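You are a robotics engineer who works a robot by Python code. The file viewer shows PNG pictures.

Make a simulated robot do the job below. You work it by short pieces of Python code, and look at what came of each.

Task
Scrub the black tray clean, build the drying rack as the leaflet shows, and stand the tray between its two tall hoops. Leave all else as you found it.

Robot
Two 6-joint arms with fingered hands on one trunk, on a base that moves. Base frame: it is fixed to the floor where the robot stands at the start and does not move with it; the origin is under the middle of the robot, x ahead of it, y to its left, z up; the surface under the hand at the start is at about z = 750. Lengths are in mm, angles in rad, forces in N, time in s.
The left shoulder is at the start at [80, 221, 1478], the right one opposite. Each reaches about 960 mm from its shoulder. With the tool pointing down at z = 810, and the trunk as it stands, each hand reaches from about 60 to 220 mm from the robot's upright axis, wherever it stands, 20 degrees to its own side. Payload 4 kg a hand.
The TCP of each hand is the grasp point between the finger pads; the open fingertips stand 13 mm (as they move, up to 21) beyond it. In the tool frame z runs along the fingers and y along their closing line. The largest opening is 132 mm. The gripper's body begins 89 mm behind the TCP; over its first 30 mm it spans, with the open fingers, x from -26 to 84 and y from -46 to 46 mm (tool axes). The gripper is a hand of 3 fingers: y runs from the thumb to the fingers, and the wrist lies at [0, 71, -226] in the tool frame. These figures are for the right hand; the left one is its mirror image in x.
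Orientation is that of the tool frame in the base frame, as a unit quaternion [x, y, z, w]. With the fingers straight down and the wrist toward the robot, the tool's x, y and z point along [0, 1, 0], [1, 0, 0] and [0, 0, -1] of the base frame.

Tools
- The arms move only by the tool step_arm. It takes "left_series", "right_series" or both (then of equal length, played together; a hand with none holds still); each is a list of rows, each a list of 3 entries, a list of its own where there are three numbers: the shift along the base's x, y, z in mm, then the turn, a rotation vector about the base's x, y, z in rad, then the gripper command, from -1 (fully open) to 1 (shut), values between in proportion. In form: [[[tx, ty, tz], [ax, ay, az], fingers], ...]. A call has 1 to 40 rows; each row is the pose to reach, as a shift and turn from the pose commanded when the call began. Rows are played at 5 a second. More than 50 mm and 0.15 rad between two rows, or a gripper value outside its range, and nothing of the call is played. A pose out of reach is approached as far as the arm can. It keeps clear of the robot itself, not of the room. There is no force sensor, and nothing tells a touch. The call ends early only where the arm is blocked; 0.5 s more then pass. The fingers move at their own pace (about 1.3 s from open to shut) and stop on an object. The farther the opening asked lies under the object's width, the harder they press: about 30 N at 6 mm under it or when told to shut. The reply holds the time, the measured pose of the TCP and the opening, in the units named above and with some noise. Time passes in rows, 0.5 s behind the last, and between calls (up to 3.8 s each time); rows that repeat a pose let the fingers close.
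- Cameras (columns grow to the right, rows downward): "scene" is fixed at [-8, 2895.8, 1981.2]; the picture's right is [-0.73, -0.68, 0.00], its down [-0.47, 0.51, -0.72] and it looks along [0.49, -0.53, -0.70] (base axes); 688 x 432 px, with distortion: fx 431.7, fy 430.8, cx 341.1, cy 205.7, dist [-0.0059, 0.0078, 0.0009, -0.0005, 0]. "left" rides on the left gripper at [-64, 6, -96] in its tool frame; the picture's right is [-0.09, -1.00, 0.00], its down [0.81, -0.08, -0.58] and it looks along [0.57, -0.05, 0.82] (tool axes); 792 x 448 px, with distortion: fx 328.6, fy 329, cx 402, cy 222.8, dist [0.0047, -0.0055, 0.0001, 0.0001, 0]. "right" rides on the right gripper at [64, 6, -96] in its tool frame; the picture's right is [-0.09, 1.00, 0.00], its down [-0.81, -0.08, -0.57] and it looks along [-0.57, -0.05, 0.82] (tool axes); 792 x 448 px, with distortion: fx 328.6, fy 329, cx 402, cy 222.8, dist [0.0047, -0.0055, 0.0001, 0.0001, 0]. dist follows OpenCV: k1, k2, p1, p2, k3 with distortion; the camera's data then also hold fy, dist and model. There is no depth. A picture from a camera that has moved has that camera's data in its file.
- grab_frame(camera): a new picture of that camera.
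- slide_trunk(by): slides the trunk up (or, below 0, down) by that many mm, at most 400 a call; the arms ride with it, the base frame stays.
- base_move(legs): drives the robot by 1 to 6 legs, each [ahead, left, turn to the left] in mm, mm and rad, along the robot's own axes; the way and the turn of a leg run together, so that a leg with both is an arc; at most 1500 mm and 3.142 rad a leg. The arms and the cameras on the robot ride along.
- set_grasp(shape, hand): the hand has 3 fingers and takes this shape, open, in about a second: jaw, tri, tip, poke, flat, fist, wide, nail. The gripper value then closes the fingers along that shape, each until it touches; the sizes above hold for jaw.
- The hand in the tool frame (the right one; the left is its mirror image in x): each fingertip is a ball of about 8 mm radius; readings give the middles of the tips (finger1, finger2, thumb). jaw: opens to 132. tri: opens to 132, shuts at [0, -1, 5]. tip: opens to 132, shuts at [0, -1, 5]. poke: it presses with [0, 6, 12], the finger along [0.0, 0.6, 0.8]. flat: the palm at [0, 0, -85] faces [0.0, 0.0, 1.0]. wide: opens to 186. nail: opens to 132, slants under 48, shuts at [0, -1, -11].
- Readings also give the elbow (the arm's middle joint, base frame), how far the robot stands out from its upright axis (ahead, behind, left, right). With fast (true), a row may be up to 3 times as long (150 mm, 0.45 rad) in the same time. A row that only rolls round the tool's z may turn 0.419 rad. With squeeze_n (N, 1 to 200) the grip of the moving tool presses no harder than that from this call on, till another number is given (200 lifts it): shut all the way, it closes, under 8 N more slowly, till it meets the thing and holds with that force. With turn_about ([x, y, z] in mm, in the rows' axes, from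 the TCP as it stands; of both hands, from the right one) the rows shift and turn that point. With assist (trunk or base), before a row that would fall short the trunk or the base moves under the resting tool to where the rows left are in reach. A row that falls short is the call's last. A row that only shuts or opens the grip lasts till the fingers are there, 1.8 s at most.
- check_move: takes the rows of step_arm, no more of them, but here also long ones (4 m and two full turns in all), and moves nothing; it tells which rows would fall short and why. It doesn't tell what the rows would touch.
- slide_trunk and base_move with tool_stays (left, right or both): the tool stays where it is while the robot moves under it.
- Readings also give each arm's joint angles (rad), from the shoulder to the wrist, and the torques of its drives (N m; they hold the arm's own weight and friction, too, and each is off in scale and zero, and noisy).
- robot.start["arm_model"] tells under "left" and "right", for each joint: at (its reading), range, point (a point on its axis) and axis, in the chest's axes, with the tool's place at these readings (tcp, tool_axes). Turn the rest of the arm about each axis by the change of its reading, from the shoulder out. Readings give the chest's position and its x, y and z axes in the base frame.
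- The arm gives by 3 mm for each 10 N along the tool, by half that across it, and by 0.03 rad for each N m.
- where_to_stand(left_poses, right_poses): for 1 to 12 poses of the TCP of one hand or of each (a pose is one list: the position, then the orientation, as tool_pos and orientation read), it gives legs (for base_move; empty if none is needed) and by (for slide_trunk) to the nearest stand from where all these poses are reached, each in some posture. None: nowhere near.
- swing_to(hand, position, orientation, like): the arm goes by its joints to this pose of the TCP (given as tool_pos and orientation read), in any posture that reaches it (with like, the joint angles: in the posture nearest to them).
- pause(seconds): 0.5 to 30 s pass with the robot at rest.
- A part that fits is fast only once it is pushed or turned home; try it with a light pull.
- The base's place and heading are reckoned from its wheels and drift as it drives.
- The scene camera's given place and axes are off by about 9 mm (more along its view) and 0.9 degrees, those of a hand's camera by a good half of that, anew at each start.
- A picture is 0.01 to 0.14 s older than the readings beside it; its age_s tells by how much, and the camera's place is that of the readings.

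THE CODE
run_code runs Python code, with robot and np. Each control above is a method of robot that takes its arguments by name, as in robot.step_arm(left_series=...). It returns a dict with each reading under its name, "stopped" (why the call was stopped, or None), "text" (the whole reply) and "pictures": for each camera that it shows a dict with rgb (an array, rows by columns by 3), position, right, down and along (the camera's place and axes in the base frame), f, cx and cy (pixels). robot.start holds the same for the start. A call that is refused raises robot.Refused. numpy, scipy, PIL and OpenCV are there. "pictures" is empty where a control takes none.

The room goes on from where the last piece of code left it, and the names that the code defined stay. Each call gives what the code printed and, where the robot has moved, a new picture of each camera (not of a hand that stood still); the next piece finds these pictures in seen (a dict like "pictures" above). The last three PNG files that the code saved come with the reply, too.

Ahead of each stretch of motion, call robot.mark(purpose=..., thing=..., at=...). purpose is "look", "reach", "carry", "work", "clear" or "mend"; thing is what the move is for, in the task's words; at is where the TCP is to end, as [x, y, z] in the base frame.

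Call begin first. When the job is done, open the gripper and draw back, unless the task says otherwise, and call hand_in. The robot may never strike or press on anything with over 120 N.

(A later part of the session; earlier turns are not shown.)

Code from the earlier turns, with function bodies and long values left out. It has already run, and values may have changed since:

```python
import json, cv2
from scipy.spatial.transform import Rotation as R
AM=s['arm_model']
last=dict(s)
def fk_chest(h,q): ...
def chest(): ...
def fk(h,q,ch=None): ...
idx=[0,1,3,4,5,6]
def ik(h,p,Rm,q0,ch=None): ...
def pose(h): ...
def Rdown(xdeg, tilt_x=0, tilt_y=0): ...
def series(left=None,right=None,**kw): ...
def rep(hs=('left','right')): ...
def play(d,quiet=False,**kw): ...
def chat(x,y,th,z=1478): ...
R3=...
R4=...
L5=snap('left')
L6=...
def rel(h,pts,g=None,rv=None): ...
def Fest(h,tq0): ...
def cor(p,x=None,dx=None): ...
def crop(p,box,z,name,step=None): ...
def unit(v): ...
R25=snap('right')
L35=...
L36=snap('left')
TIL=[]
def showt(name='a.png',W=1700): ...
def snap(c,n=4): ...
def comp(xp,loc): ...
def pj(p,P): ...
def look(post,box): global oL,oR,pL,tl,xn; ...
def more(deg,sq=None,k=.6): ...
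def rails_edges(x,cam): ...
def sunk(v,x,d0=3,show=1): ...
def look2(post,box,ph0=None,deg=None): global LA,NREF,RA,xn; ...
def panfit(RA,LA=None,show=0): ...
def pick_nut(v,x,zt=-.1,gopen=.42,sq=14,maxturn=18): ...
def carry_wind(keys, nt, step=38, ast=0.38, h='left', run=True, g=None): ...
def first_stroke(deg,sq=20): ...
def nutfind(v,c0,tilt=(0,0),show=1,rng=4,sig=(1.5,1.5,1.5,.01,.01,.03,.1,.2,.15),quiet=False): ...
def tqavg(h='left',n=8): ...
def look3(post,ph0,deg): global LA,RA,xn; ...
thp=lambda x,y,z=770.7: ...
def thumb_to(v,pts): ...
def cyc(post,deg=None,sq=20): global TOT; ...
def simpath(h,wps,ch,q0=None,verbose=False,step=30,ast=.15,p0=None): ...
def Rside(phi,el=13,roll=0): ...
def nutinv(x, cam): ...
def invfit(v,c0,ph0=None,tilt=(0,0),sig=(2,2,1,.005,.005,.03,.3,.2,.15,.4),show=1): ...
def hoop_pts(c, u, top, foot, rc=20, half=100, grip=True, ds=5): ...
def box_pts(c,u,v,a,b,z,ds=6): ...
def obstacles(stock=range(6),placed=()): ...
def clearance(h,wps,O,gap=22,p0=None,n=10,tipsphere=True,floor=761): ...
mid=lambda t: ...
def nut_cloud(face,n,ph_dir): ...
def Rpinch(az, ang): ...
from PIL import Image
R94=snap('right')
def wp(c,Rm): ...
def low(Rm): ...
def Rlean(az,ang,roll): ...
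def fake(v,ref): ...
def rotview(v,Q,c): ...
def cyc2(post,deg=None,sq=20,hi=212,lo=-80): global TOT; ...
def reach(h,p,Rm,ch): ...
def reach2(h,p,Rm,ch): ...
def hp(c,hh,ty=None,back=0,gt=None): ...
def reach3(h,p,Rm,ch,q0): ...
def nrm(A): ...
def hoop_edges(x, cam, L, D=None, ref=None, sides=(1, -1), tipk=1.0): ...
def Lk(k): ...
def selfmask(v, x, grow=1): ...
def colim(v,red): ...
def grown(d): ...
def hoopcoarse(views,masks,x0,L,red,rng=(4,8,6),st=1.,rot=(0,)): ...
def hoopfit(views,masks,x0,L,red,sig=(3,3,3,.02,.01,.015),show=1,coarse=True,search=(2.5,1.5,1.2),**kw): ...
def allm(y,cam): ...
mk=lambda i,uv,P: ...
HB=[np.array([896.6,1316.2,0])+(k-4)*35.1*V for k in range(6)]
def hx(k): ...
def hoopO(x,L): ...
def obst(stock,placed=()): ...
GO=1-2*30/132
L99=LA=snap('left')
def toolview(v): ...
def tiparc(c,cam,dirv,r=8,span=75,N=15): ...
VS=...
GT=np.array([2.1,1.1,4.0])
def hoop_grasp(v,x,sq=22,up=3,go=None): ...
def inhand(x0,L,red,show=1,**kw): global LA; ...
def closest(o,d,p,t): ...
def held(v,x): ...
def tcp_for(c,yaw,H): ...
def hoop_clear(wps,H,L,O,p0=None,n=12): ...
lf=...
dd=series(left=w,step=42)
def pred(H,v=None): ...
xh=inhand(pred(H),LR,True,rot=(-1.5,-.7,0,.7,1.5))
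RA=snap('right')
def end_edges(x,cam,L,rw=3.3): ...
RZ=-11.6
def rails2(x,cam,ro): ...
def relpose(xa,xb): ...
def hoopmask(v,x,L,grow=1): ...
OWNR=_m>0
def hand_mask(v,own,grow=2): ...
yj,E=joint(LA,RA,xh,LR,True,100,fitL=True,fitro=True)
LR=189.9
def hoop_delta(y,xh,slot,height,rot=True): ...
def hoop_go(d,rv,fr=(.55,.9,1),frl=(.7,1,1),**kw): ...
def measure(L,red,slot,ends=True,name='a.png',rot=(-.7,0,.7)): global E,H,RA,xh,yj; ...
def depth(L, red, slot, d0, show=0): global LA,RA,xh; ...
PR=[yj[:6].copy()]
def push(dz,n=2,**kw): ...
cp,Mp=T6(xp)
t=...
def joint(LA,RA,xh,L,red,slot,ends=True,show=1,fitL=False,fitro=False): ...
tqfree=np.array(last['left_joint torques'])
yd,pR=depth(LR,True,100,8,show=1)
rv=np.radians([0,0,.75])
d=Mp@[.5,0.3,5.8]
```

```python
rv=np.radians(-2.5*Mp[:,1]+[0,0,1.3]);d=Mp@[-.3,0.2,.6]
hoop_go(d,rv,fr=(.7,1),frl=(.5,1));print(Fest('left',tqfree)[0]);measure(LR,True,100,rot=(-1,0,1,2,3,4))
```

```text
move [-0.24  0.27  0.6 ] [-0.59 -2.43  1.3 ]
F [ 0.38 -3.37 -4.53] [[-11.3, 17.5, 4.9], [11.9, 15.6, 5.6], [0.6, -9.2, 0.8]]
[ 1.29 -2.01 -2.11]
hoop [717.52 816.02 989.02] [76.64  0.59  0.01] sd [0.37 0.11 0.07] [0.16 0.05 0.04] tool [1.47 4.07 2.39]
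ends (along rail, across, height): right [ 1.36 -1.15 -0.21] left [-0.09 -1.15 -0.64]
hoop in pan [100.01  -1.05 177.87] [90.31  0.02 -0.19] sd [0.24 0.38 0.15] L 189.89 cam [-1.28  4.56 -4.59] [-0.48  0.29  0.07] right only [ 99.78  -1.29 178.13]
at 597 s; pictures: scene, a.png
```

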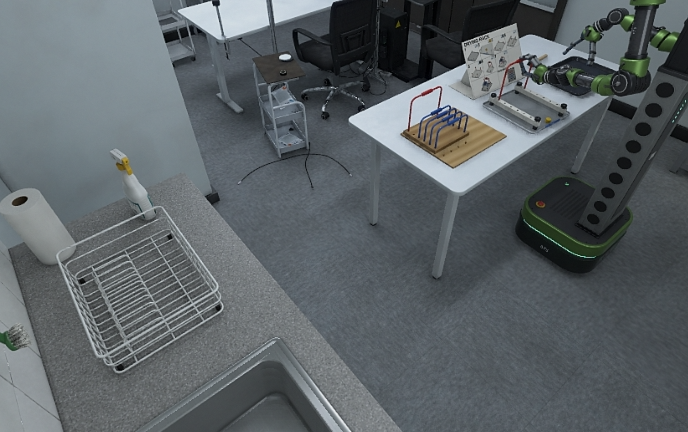

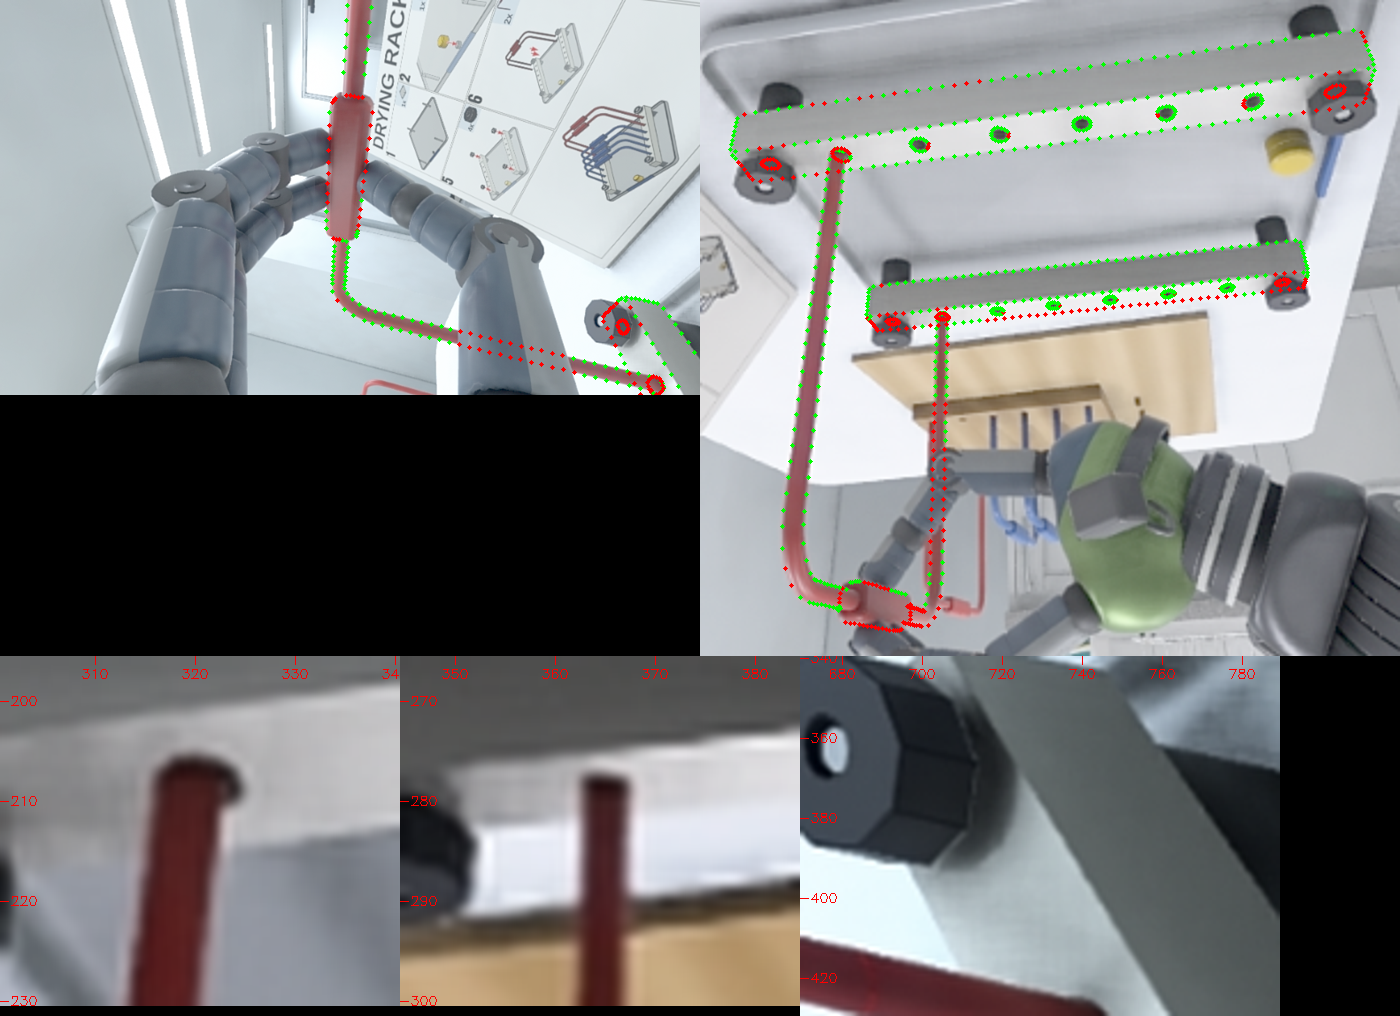

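```python
rv=np.radians([0,0,-.55]);d=Mp@[-.2,0.5,-4]
hoop_go(d,rv,fr=(.1,.3,.6,1),frl=(.6,1,1,1));print(Fest('left',tqfree)[0]);TIL.clear();yd,pR=depth(LR,True,100,3,show=1);TIL.append(crop(RA,(305,195,337,220),15,None));showt('a.png')
```

```text
move [-0.08  0.53 -4.  ] [ 0.    0.   -0.55]
F [-2.39  2.35  2.51] [[-12.4, 15.8, 5.0], [11.9, 15.6, 5.6], [0.6, -9.2, 0.8]]
[-1.09  0.33  0.39]
hoop [716.24 818.72 986.56] [76.25  0.78  0.15] sd [0.41 0.14 0.09] [0.18 0.07 0.06] tool [2.39 4.07 2.95]
depth 4.2 (right 4.0 left 4.4) off [ 0.58 -0.  ] lean -0.18 pan [623.13 837.36 815.92] [-13.7    0.05   0.02]
at 598 s; pictures: scene, left, a.png
```

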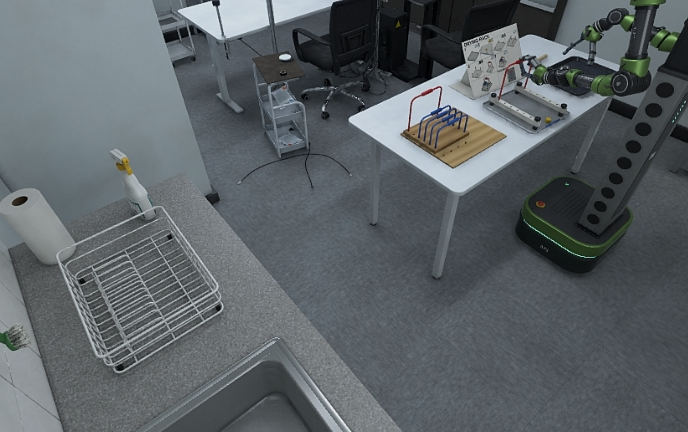

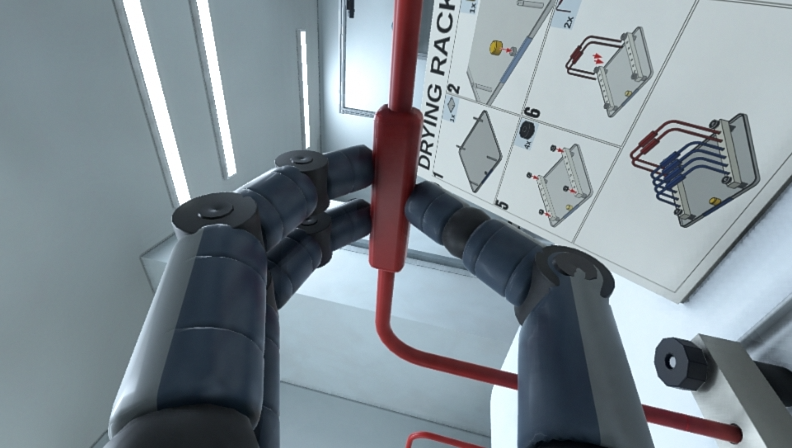

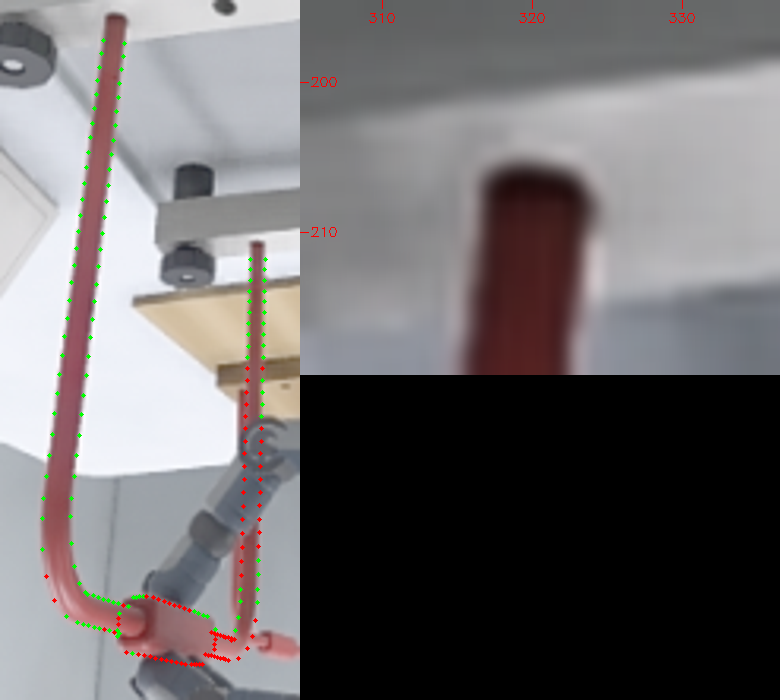

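```python
TIL.clear();push(14.8+9,n=5);y2,pR=depth(LR,True,100,19,show=1)
push(-12.5,n=2);y3,pR=depth(LR,True,100,17,show=1);showt('a.png')
```

```text
tcp z 966.8 F [ 0.43  3.07 17.39] [[-12.1, 17.9, 6.3], [11.1, 17.5, 5.7], [-0.2, -8.4, 0.1]]
hoop [719.73 818.4  972.55] [76.33  0.66  0.68] sd [0.39 0.13 0.1 ] [0.17 0.07 0.06] tool [2.83 6.65 3.5 ]
depth 18.8 (right 19.1 left 18.5) off [0.41 0.05] lean 0.27 pan [623.14 836.54 815.61] [-13.76   0.18   0.  ]
tcp z 972.9 F [ 2.47 -3.52 -2.52] [[-11.5, 15.0, 5.0], [11.6, 14.9, 5.8], [-0.2, -11.0, 1.1]]
hoop [719.28 815.53 973.25] [76.49  0.25  0.24] sd [0.41 0.13 0.08] [0.17 0.05 0.06] tool [2.07 2.94 3.32]
depth 17.4 (right 17.8 left 16.9) off [0.47 0.1 ] lean -0.06 pan [622.08 837.73 816.63] [-13.63   0.22  -0.03]
at 601 s; pictures: scene, left, a.png
```

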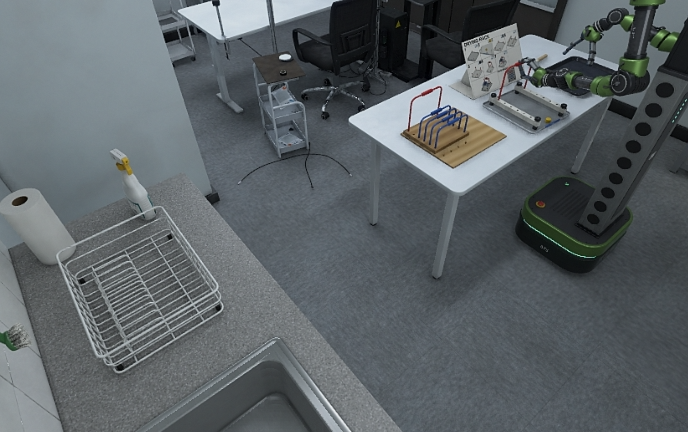

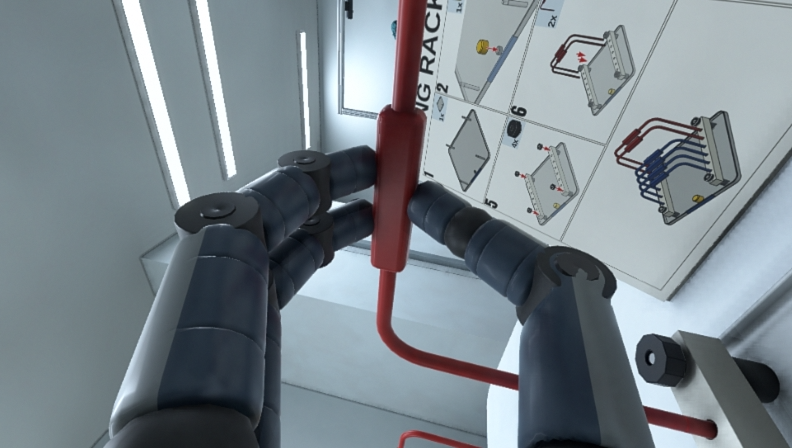

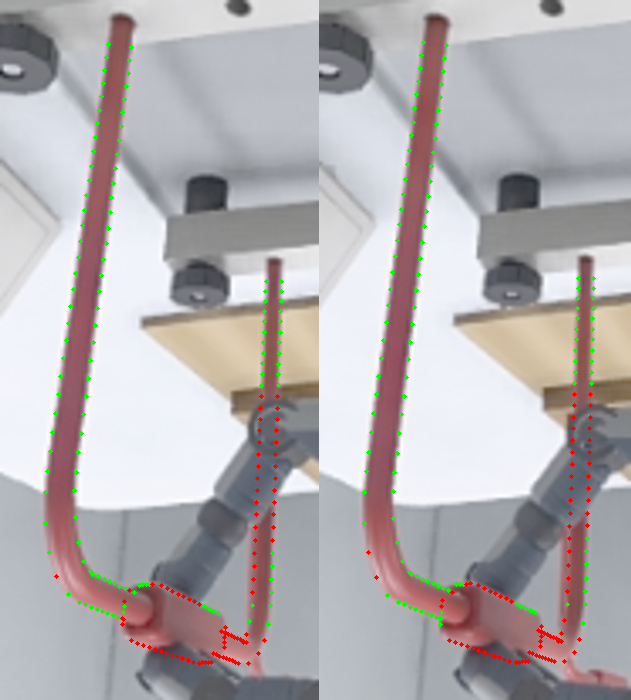

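```python
TIL.clear();push(-3.5,n=1);y3,pR=depth(LR,True,100,16,show=1);showt('a.png');print(last['left_joint torques'],tqfree)
```

```text
tcp z 976.2 F [ 2.35 -1.21 -1.98] [[-11.5, 15.0, 5.0], [11.6, 14.9, 5.8], [-0.2, -11.0, 1.1]]
hoop [717.71 816.32 977.79] [76.53  0.18  0.2 ] sd [0.51 0.21 0.1 ] [0.2  0.06 0.06] tool [2.69 2.84 3.74]
depth 13.7 (right 14.2 left 13.2) off [0.36 0.13] lean -0.05 pan [622.07 837.7  816.6 ] [-13.65   0.2   -0.02]
[-0.87, 1.47, -0.34, 7.32, -0.11, 0.2, -0.08] [-0.8   2.   -0.41  6.58 -0.16  0.61 -0.08]
at 601 s; pictures: scene, left, a.png
```

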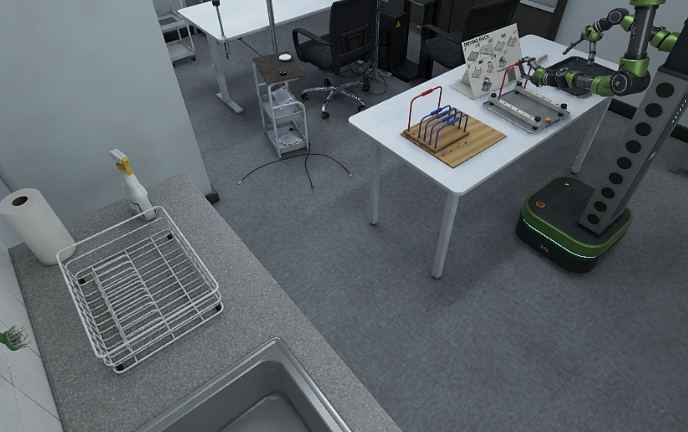

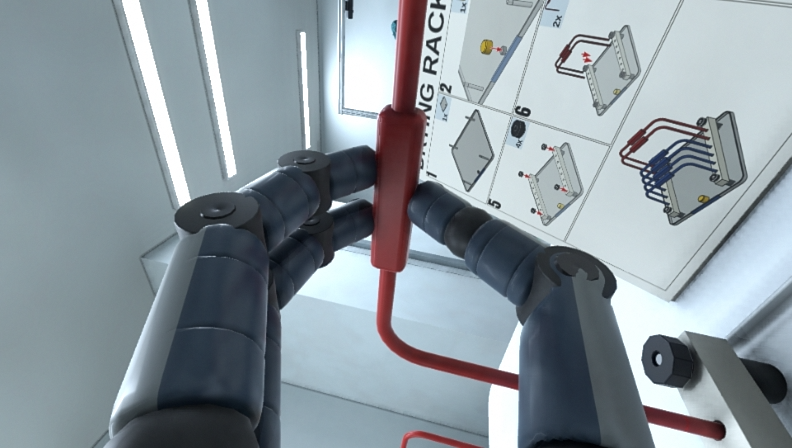

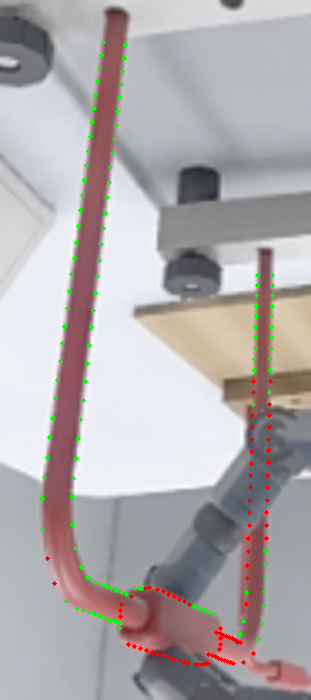

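```python
def hoop_release(extra=0):
    p0,R0=pose('left');b=-R0[:,2]*[1,1,0];b=b/np.linalg.norm(b);d0=np.array([0,0,-extra]);o=np.array([0,0,(R0.T@(xh[:3]-LA['tp']))[1]-GT[1]])*.6
    pts=([d0*.6,d0] if extra>1 else [])+[d0,d0+o,d0+o+b*8,d0+o+b*32];g=([1,1] if extra>1 else [])+[GO+.12,GO,GO,GO]
    play(rel('left',pts,g=g),quiet=True)
robot.mark(purpose='carry',thing='first red hoop: set it down',at=list(map(float,pose('left')[0]-[0,0,6])));push(6.3,n=2)
robot.mark(purpose='clear',thing='first red hoop',at=list(map(float,pose('left')[0]-32*Mp[:,0])));hoop_release()
PLACED=[(comp(PR[0],[100,0,RZ+LR-19,np.pi/2,0,0]),LR-19)]
ZS=[877.5]*4+[948.]*2
c=np.r_[HB[5][:2],ZS[5]];pg,Rg=hp(c+[0,0,10],80.3,back=27);DZ=75;p0,R0=pose('left')
w=[(p0+110*Mp[:,1]-5*Mp[:,0]+[0,0,30],Rdown(78,0,96),GO),(pg+[0,0,DZ],Rg,GO)]
O=np.vstack([obst([0,1,2,3,5],PLACED),lf]);clearance('left',w+[(pg,Rg)],O,gap=31)
dd=series(left=w,step=44);t=robot.check_move(**dd)['text'];print(t[:200]);assert t.startswith('every')
```

```text
tcp z 971.2 F [-0.41 -0.58  0.39] [[-11.5, 15.0, 5.0], [11.6, 14.9, 5.8], [-0.2, -11.0, 1.1]]
((np.float64(18.3), np.float64(0.3), [0.0, -24.0, 4.0], [725.0, 846.0, 970.0]), np.float64(144.9))
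((np.float64(47.6), np.float64(1.0), [0.0, -24.0, 4.0], [927.0, 1307.0, 953.0]), np.float64(179.1))
((np.float64(9.4), np.float64(1.0), [0.0, -48.0, -47.0], [858.0, 1319.0, 882.0]), np.float64(133.3))
left hand would fall short: row 4, 5, 6, 7, 8, 9, 10, 11, 12, 13, 14 (row 4: the arm would meet the robot's body; short by 37.0 mm and 0.017 rad; another posture of the arm reaches the last pose; with
Traceback (most recent call last):
  File "code283", line 12, in <module>
    dd=series(left=w,step=44);t=robot.check_move(**dd)['text'];print(t[:200]);assert t.startswith('every')
                                                                                     ~~~~~~~~~~~~^^^^^^^^^
AssertionError
at 604 s; pictures: scene, left
```

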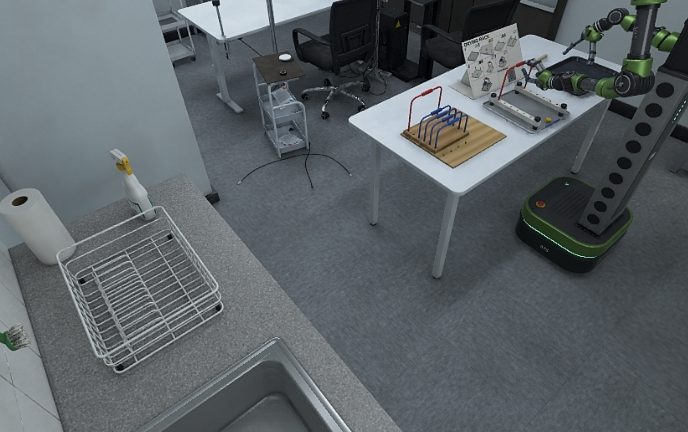

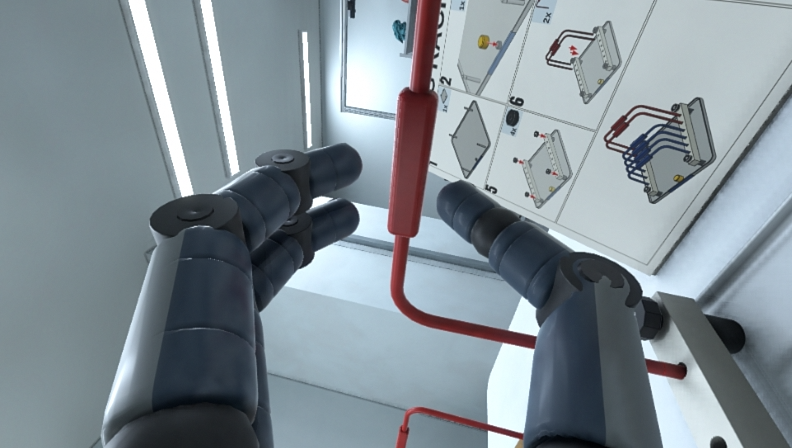

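```python
print(t); rep()
ch=chest();q0=np.array(last['left_joint angles'])
def probe(p,Rm):
    p0,R0=pose('left');t=robot.check_move(left_series=[[list(map(float,p-p0)),list(map(float,R.from_matrix(Rm@R0.T).as_rotvec())),0.]])['text']
    return 'ok' if t.startswith('every') else ('BODY' if 'body' in t[:140] else t[30:110])
for px in(100,60,20,-20,-60,-100):
    s=''
    for py in(-50,0,60,120,200):
        p,Rm=hp(cp+Mp@[px,py,0]+[0,0,930-817],76.45);q,e=ik('left',p,Rm,q0,ch);s+=' | %s q1 %.2f q2 %.2f'%(probe(p,Rm),q[0],q[1])
    print(px,s)
```

```text
left hand would fall short: row 4, 5, 6, 7, 8, 9, 10, 11, 12, 13, 14 (row 4: the arm would meet the robot's body; short by 37.0 mm and 0.017 rad; another posture of the arm reaches the last pose; with assist the robot looks for a place from which the rows are in reach)
left fingertips at the last pose, as now bent (base frame): [[903.0, 1300.0, 1054.0], [906.0, 1324.0, 1054.0], [905.0, 1312.0, 1008.0]]
left [685.6 822.9 970.9] head 77.7 z [0.953, -0.208, 0.219] gap 30.0 q [-0.435, -0.48, 0.0, 1.696, -1.161, -0.368, 1.316] tq [-1.52, -0.33, 0.47, 5.93, -0.15, -0.17, -0.06]
right [536.1 557.3 964.5] head -108.3 z [0.111, 0.359, -0.927] gap 131.9 q [0.003, -0.489, 0.0, 2.248, 0.222, -1.014, -2.889] tq [-0.24, 0.32, 0.31, 10.91, 0.09, 0.49, -0.17]
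100  | ok q1 -0.56 q2 -0.35 | ok q1 -0.35 q2 -0.39 | ok q1 -0.05 q2 -0.41 | ok q1 0.25 q2 -0.38 | BODY q1 0.56 q2 -0.29
60  | ok q1 -0.66 q2 -0.43 | ok q1 -0.41 q2 -0.48 | ok q1 -0.04 q2 -0.50 | BODY q1 0.32 q2 -0.47 | BODY q1 0.67 q2 -0.37
20  | ok q1 -0.81 q2 -0.51 | ok q1 -0.51 q2 -0.57 | ok q1 -0.03 q2 -0.60 | BODY q1 0.44 q2 -0.56 | BODY q1 0.82 q2 -0.43
-20  | ok q1 -1.01 q2 -0.57 | ok q1 -0.69 q2 -0.65 | ok q1 -0.00 q2 -0.69 | BODY q1 0.63 q2 -0.63 | BODY q1 1.01 q2 -0.48
-60  | ok q1 -1.31 q2 -0.61 | ok q1 -1.05 q2 -0.71 | w 1 (row 1: the arm can't take that pose from this posture; short by 8.0 mm and  q1 0.08 q2 -0.77 | w 1 (row 1: the arm can't take that pose from this posture; short by 85.0 mm and q1 0.98 q2 -0.69 | w 1 (row 1: the arm can't take that pose from this posture; short by 174.0 mm an q1 1.25 q2 -0.52
-100  | ok q1 -1.68 q2 -0.63 | ok q1 -1.71 q2 -0.74 | ok q1 -1.14 q2 -0.86 | w 1 (row 1: the arm can't take that pose from this posture; short by 110.0 mm an q1 -1.60 q2 -0.97 | w 1 (row 1: the arm can't take that pose from this posture; short by 183.0 mm an q1 1.52 q2 -0.53
at 604 s; pictures: scene
```

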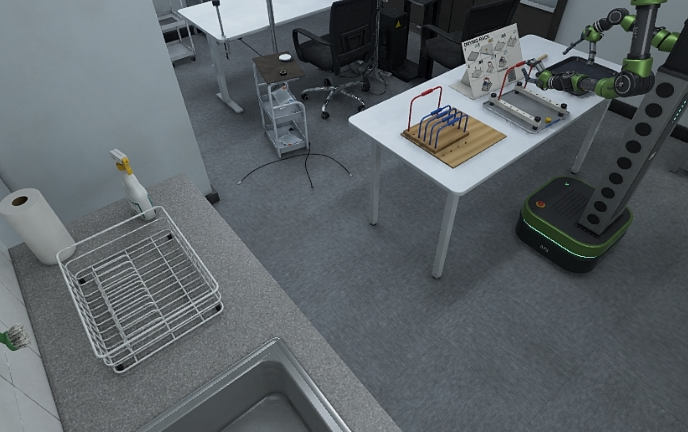

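```python
def planar(h,p,Rm,ch):
    # wrist point -> q1, q2, q4 (closed form from the arm model's link lengths)
    w=ch[1].T@(p+Rm@WR[h]-ch[0])-SH[h];r=np.hypot(*w[:2]);D=np.hypot(r,w[2])
    if D>L1_+L2_: return None
    a=np.arctan2(r,-w[2]);b=np.arccos(np.clip((L1_**2+D*D-L2_**2)/(2*L1_*D),-1,1))
    return np.arctan2(w[1],w[0]),a-b,D,r
am=AM['left'];pts=fk_chest('left',np.array(last['left_joint angles']));print([np.round(x) for x in pts[2]],last['left_elbow'],fk('left',np.array(last['left_joint angles']))[2])
```

```text
[array([ 76., 217., 104.]), array([ 76., 217.,   1.]), array([ 29., 240., -99.]), array([ -49.,  277., -350.]), array([  32.,  240., -423.]), array([ 230.,  148., -504.]), array([ 292.,  145., -536.])] [200.5, 1043.2, 1146.1] [array([ 313.04,  964.49, 1599.55]), array([ 313.26,  964.63, 1495.95]), array([ 270.53,  993.91, 1396.12]), array([ 198.58, 1043.34, 1145.65]), array([ 272.86,  993.45, 1072.11]), array([453.69, 871.51, 991.5 ]), array([514.57, 858.35, 959.55])]
at 604 s; pictures: none, as the robot has not moved
```

```python
import time
PS={'r5':hp([*HB[5][:2],948],80.3),'b3':hp([*HB[3][:2],877],80.3),'b0pre':hp([*HB[0][:2],880],80.3,back=30),'b0up':hp([*HB[0][:2],950],80.3)}
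for px,z in((60,1010),(20,935),(-100,935),(-130,905)):
    for py in(0,130,250): PS['s%d_%d'%(px,py)]=hp(np.r_[(cp+Mp@[px,py,0])[:2],z+(15 if py else 0)],76.45,94)
rgL=np.array(AM['left']['range'])
def score(ch,verbose=False):
    worst=(9,'')
    for nm,(p,Rm) in PS.items():
        w=ch[1].T@(p+Rm@[0,71,-226]-ch[0])-[76,217,0];az=np.arctan2(w[1],w[0]);rel_=az+np.arctan2(ch[1][1,0],ch[1][0,0])+.24
        q,e=ik('left',p,Rm,np.array([az,0,0,1.4,.8*rel_,-.9,-1.1*rel_]),ch)
        if e>1: m=-1
        else: m=min(np.minimum(q-rgL[:,0],rgL[:,1]-q)[idx].min(),(.115-np.sin(q[0])*np.sin(max(-q[1],0)))*3,abs(q[5])-.1,(np.hypot(*w[:2])-60)/200)
        if verbose: print(nm,round(m,2),q)
        if m<worst[0]: worst=(round(m,2),nm)
        if m<0 and not verbose: break
    return worst
t0=time.time();out=[]
for th in(-9.5,10,25):
    for x in(60,130,200):
        for y in(760,850):
            for z in(1300,1380):
                out.append((score(chat(x,y,np.radians(th),z)),th,x,y,z))
print(time.time()-t0)
for o in sorted(out,reverse=True)[:14]: print(o)
```

```text
16.79797601699829
((np.float64(0.29), 's-100_130'), 25, 130, 850, 1300)
((np.float64(0.22), 's-130_250'), 25, 200, 850, 1380)
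((np.float64(0.17), 's-100_130'), 25, 200, 850, 1300)
((np.float64(0.14), 's-130_250'), 10, 60, 850, 1300)
((np.float64(-0.0), 's60_130'), -9.5, 130, 760, 1380)
((np.float64(-0.15), 's-130_250'), 10, 130, 850, 1380)
((np.float64(-0.16), 's20_250'), -9.5, 130, 850, 1300)
((np.float64(-0.16), 's-130_250'), 25, 200, 760, 1300)
((np.float64(-0.16), 's-130_250'), 10, 130, 850, 1300)
((np.float64(-0.18), 's20_250'), -9.5, 130, 850, 1380)
((np.float64(-0.18), 's-100_250'), 10, 130, 760, 1300)
((np.float64(-0.19), 's20_130'), -9.5, 130, 760, 1300)
((np.float64(-0.2), 's60_250'), -9.5, 200, 850, 1300)
((np.float64(-0.22), 's60_130'), -9.5, 200, 760, 1300)
at 604 s; pictures: none, as the robot has not moved
```

```python
RS=[(k,v) for k,v in globals().items() if k[0]=='R' and k[1:].isdigit() and isinstance(v,dict) and 'rgb' in v]
print([(k,np.round(v['tp']).tolist()) for k,v in RS if int(k[1:])<42]);print([(k,np.round(v['tp']).tolist()) for k,v in VS if int(k[1:])<42])
g=lambda v:(np.power(v['rgb']/255,.6)*255).astype(np.uint8)
Image.fromarray(np.vstack([np.hstack([g(R0_),g(R1_)]) for R0_,R1_ in((RS[0][1],RS[2][1]),(globals()['R36'] if 'R36' in globals() else RS[3][1],L36))])).save('a.png')
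```

```text
[('R3', [746.0, 240.0, 880.0]), ('R4', [804.0, 281.0, 812.0]), ('R5', [806.0, 291.0, 774.0]), ('R6', [563.0, 255.0, 842.0]), ('R7', [562.0, 255.0, 817.0]), ('R8', [559.0, 192.0, 814.0]), ('R9', [562.0, 195.0, 808.0]), ('R10', [570.0, 172.0, 812.0]), ('R11', [529.0, 190.0, 813.0]), ('R12', [570.0, 266.0, 777.0]), ('R13', [580.0, 323.0, 816.0]), ('R14', [586.0, 336.0, 791.0]), ('R15', [587.0, 335.0, 792.0]), ('R16', [647.0, 310.0, 819.0]), ('R17', [642.0, 328.0, 805.0]), ('R18', [662.0, 332.0, 788.0]), ('R19', [599.0, 321.0, 791.0]), ('R20', [592.0, 353.0, 784.0]), ('R21', [570.0, 282.0, 808.0]), ('R22', [589.0, 241.0, 799.0]), ('R23', [585.0, 262.0, 832.0]), ('R24', [468.0, 190.0, 790.0]), ('R25', [469.0, 191.0, 776.0]), ('R26', [469.0, 192.0, 776.0]), ('R27', [469.0, 192.0, 776.0]), ('R28', [470.0, 189.0, 774.0]), ('R29', [470.0, 190.0, 775.0]), ('R30', [469.0, 192.0, 776.0]), ('R31', [574.0, 174.0, 907.0]), ('R32', [579.0, 160.0, 879.0]), ('R33', [586.0, 149.0, 856.0]), ('R34', [592.0, 143.0, 852.0]), ('R35', [481.0, 210.0, 942.0]), ('R36', [481.0, 210.0, 942.0]), ('R40', [552.0, 565.0, 866.0]), ('R41', [553.0, 564.0, 866.0])]
[('L0', [253.0, 741.0, 944.0]), ('L1', [670.0, 689.0, 986.0]), ('L3', [668.0, 689.0, 908.0]), ('L4', [522.0, 525.0, 879.0]), ('L5', [527.0, 487.0, 800.0]), ('L6', [528.0, 486.0, 772.0]), ('L7', [528.0, 486.0, 772.0]), ('L8', [528.0, 486.0, 773.0]), ('L9', [528.0, 486.0, 772.0]), ('L10', [528.0, 486.0, 772.0]), ('L11', [528.0, 486.0, 773.0]), ('L12', [528.0, 486.0, 773.0]), ('L13', [528.0, 486.0, 773.0]), ('L14', [528.0, 486.0, 773.0]), ('L15', [528.0, 486.0, 773.0]), ('L16', [528.0, 486.0, 773.0]), ('L17', [528.0, 486.0, 773.0]), ('L18', [528.0, 486.0, 773.0]), ('L19', [528.0, 486.0, 772.0]), ('L20', [528.0, 486.0, 772.0]), ('L21', [528.0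, 486.0, 772.0]), ('L22', [528.0, 486.0, 772.0]), ('L23', [528.0, 486.0, 773.0]), ('L24', [596.0, 224.0, 811.0]), ('L25', [599.0, 223.0, 774.0]), ('L26', [622.0, 222.0, 813.0]), ('L27', [621.0, 222.0, 806.0]), ('L28', [621.0, 221.0, 800.0]), ('L29', [623.0, 228.0, 791.0]), ('L30', [621.0, 221.0, 794.0]), ('L31', [592.0, 232.0, 824.0]), ('L32', [592.0, 232.0, 824.0]), ('L33', [602.0, 224.0, 806.0]), ('L34', [605.0, 217.0, 802.0]), ('L35', [803.0, 295.0, 786.0]), ('L36', [803.0, 296.0, 814.0]), ('L40', [615.0, 907.0, 921.0]), ('L41', [690.0, 1172.0, 880.0])]
at 604 s; pictures: a.png
```

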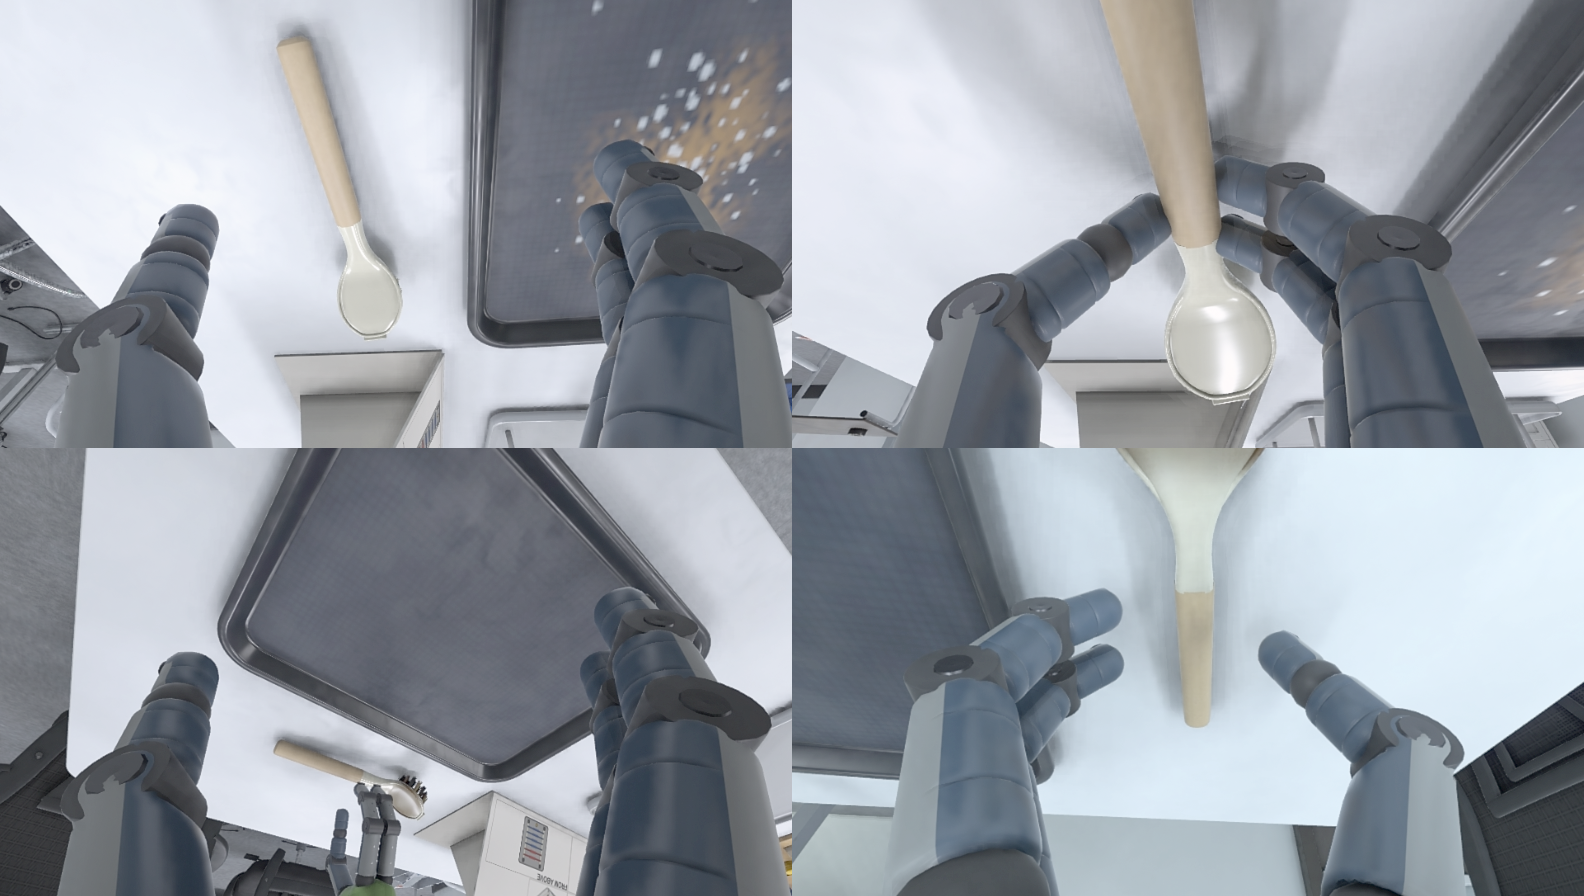

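```python
Image.fromarray(np.vstack([np.hstack([g(a),g(b)]) for a,b in((L5,L6),(R25,R94),(R4,L35))])).save('a.png')
v=dict(R3);v['rgb']=g(R3);crop(v,(440,220,600,370),7,'b.png')
```

```text
at 604 s; pictures: a.png, b.png
```

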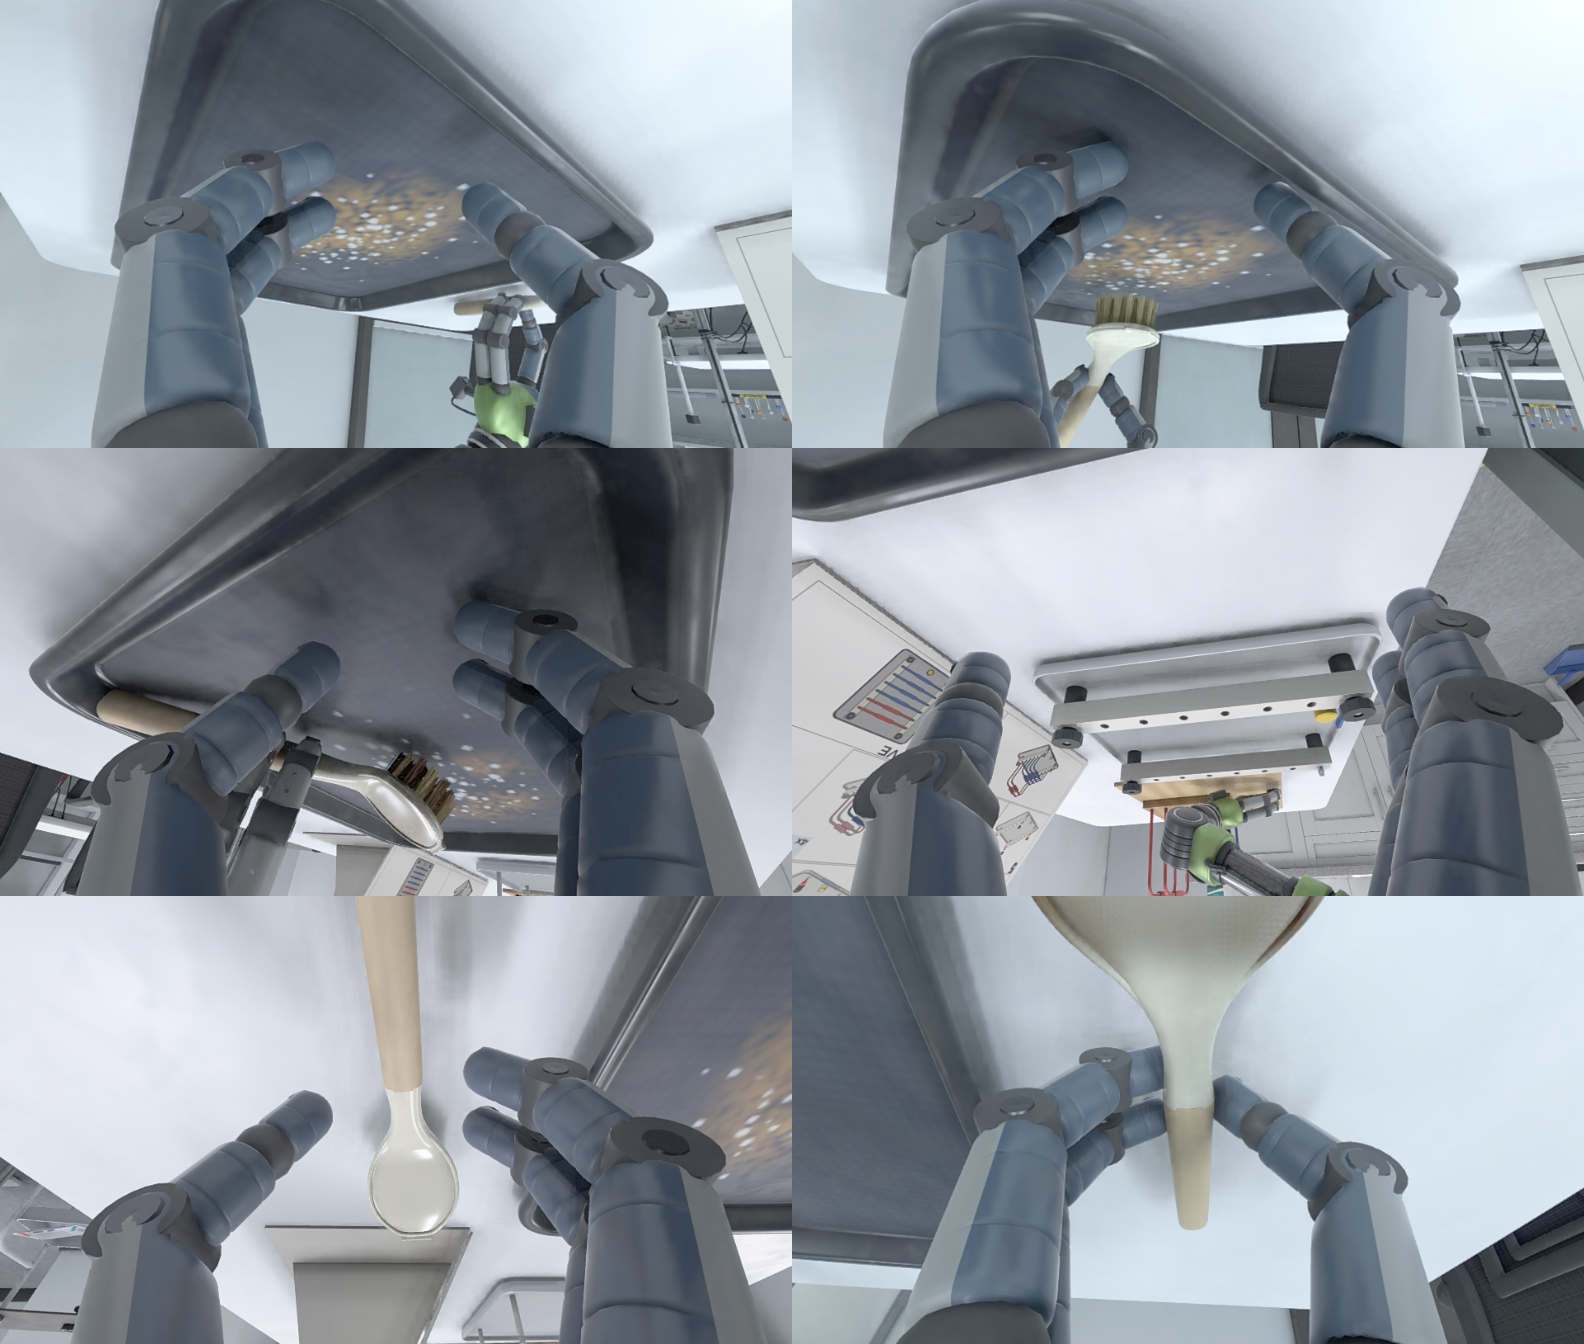

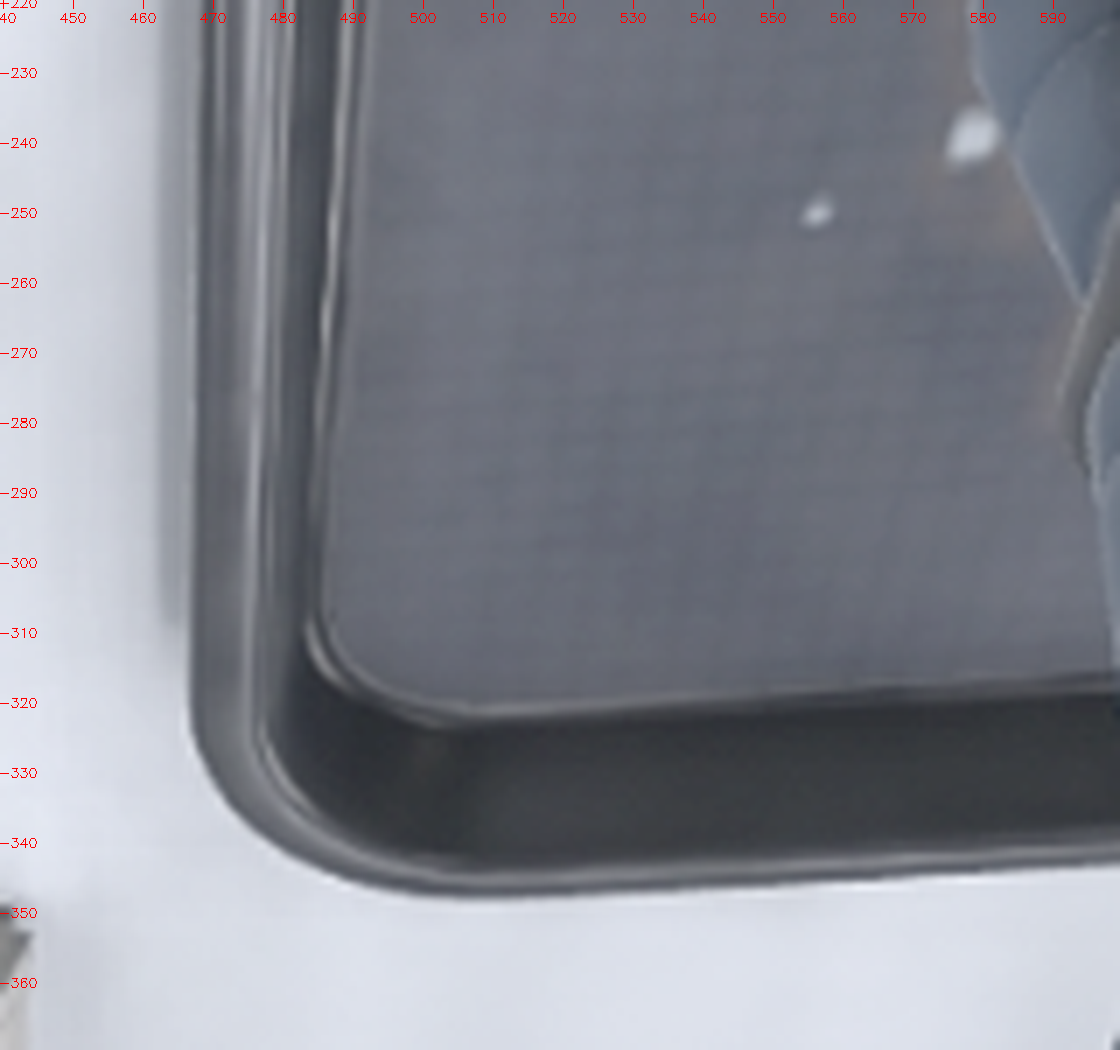

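```python
t0=time.time();out=[]
for th in(15,22,30):
    for x in(70,110,150):
        for y in(820,870):
            for z in(1310,1350):
                out.append((score(chat(x,y,np.radians(th),z)),th,x,y,z))
for o in sorted(out,reverse=True)[:12]: print(o)
RA=snap('right');cvR=cor(RA);camT=RA['tR'].T@(cvR['position']-RA['tp']);camR=RA['tR'].T@np.stack([cvR['right'],cvR['down'],cvR['along']],1)
print('camera in pan',Mp.T@(cvR['position']-cp)-[0,0,RZ],np.degrees(np.arcsin(cvR['along'][2])))
def campose(C,T,roll):
    a=unit(T-C);r=unit(np.cross(a,[0,0,1.]));d=np.cross(a,r);Rc=np.stack([r,d,a],1)@R.from_euler('z',roll,degrees=True).as_matrix();Rm=Rc@camR.T;return C-Rm@camT,Rm
def pix(p,Rm,P):
    Q=(P-(p+Rm@camT))@(Rm@camR);return np.c_[402+328.6*Q[:,0]/Q[:,2],222.8+329*Q[:,1]/Q[:,2]]
KP=np.array([cp+Mp@[x,s*100,RZ+h] for x in(-100,-60,-20,20,60) for s in(-1,1) for h in((0,60,110) if x<60 else (0,100,180))]+[cp+Mp@[x,s*100,RZ] for x in(-150,150) for s in(-1,1)])
def visible(p,Rm):
    u=pix(p,Rm,KP);ins=(u[:,0]>5)&(u[:,0]<786)&(u[:,1]>5)&(u[:,1]<442);ins[ins]&=~OWNR[u[ins,1].astype(int),u[ins,0].astype(int)];return ins.mean()
print(visible(*pose('right')))
```

```text
((np.float64(0.34), 's-100_130'), 22, 110, 870, 1310)
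((np.float64(0.34), 'r5'), 22, 150, 870, 1350)
((np.float64(0.32), 's-100_130'), 30, 150, 870, 1310)
((np.float64(0.28), 's-130_250'), 15, 110, 870, 1350)
((np.float64(0.28), 's-130_250'), 15, 110, 870, 1310)
((np.float64(0.27), 's-100_130'), 22, 150, 870, 1310)
((np.float64(0.15), 's-130_250'), 15, 150, 870, 1350)
((np.float64(0.15), 's-130_250'), 15, 150, 870, 1310)
((np.float64(0.14), 's-130_250'), 22, 150, 820, 1350)
((np.float64(0.14), 's-130_250'), 22, 150, 820, 1310)
((np.float64(0.03), 's-130_250'), 15, 110, 820, 1310)
((np.float64(-0.18), 's-130_250'), 15, 150, 820, 1350)
camera in pan [ -33.15 -385.55  222.81] -33.52524493113508
1.0
at 604 s; pictures: none, as the robot has not moved
```

```python
BS=(115,875,np.radians(17));TZ=1340;chN=chat(*BS,TZ);print(score(chN))
S=snap('scene');im=np.array(Image.fromarray(g(S)).resize((1376,864),Image.LANCZOS));Rb=R.from_euler('z',BS[2]).as_matrix()
for m,col in((0,(255,0,0)),(80,(255,255,0))):
    F=np.array([[a*(290+m if a<0 else 260+m),b*(255+m),0] for a,b in((1,1),(1,-1),(-1,-1),(-1,1))])@Rb.T+[*BS[:2],0];cv2.polylines(im,[(pj(cor(S),F)*2).astype(np.int32)],True,col,1)
Image.fromarray(im).save('a.png')
qR=np.array(last['right_joint angles']);rgR=np.array(AM['right']['range']);out=[]
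for cx in(-30,10,45):
  for cy,chh in((-370,220),(-340,260)):
    for roll in range(-180,180,20):
      for tz_ in(30,80):
        p,Rm=campose(cp+Mp@[cx,cy,RZ+chh],cp+Mp@[-15,0,RZ+tz_],roll);vis=visible(p,Rm)
        if vis<.93: continue
        q,e=ik('right',p,Rm,qR+[.5,0,0,0,0,0,.5],chN)
        if e<1: out.append((round(np.abs(q-qR).sum(),2),round(np.minimum(q-rgR[:,0],rgR[:,1]-q)[idx].min(),2),cx,cy,roll,tz_,round(vis,2),p.round(),q))
for o in sorted(out,key=lambda o:o[0])[:14]: print(o)
```

```text
(np.float64(0.34), 'r5')
(np.float64(2.96), np.float64(0.03), -30, -370, -160, 30, np.float64(1.0), array([535., 581., 971.]), array([ 1.01, -0.01,  0.  ,  2.37,  0.56, -1.97, -2.93]))
(np.float64(2.97), np.float64(0.02), 10, -370, -160, 30, np.float64(1.0), array([564., 575., 972.]), array([ 0.96,  0.08,  0.  ,  2.27,  0.58, -1.98, -2.98]))
(np.float64(3.1), np.float64(0.01), 10, -370, -160, 80, np.float64(1.0), array([565., 580., 983.]), array([ 1.01,  0.1 ,  0.  ,  2.24,  0.71, -1.99, -2.92]))
(np.float64(3.11), np.float64(0.02), -30, -370, -160, 80, np.float64(1.0), array([537., 587., 983.]), array([ 1.06,  0.01,  0.  ,  2.35,  0.69, -1.99, -2.87]))
(np.float64(3.32), np.float64(0.01), 45, -370, -160, 80, np.float64(1.0), array([589., 573., 983.]), array([ 0.97,  0.18,  0.  ,  2.13,  0.73, -2.  , -2.97]))
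(np.float64(7.29), np.float64(0.04), -30, -340, 80, 80, np.float64(1.0), array([ 544.,  612., 1015.]), array([ 1.4 , -0.28,  0.  ,  2.12, -1.1 ,  1.96, -1.63]))
(np.float64(7.38), np.float64(0.0), -30, -340, 80, 30, np.float64(1.0), array([ 542.,  606., 1004.]), array([ 1.41, -0.26,  0.  ,  2.15, -1.18,  2.01, -1.66]))
(np.float64(7.43), np.float64(0.22), -30, -340, 100, 80, np.float64(1.0), array([ 544.,  612., 1014.]), array([ 1.41, -0.34,  0.  ,  2.28, -1.29,  1.79, -1.36]))
(np.float64(7.44), np.float64(0.04), 10, -340, 80, 80, np.float64(1.0), array([ 571.,  606., 1015.]), array([ 1.3 , -0.15,  0.  ,  2.01, -1.09,  1.97, -1.61]))
(np.float64(7.51), np.float64(0.21), 10, -340, 100, 80, np.float64(1.0), array([ 572.,  605., 1014.]), array([ 1.31, -0.21,  0.  ,  2.18, -1.27,  1.79, -1.33]))
(np.float64(7.53), np.float64(0.18), -30, -340, 100, 30, np.float64(1.0), array([ 543.,  606., 1004.]), array([ 1.41, -0.33,  0.  ,  2.3 , -1.36,  1.82, -1.41]))
(np.float64(7.57), np.float64(0.17), 10, -340, 100, 30, np.float64(1.0), array([ 571.,  599., 1004.]), array([ 1.31, -0.2 ,  0.  ,  2.2 , -1.35,  1.83, -1.38]))
(np.float64(7.58), np.float64(0.16), -30, -370, 100, 80, np.float64(1.0), array([538., 588., 987.]), array([ 1.48, -0.3 ,  0.  ,  2.1 , -1.19,  1.84, -1.39]))
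(np.float64(7.61), np.float64(0.01), 45, -340, 80, 80, np.float64(1.0), array([ 595.,  599., 1015.]), array([ 1.22, -0.04,  0.  ,  1.9 , -1.07,  1.99, -1.59]))
at 604 s; pictures: a.png
```

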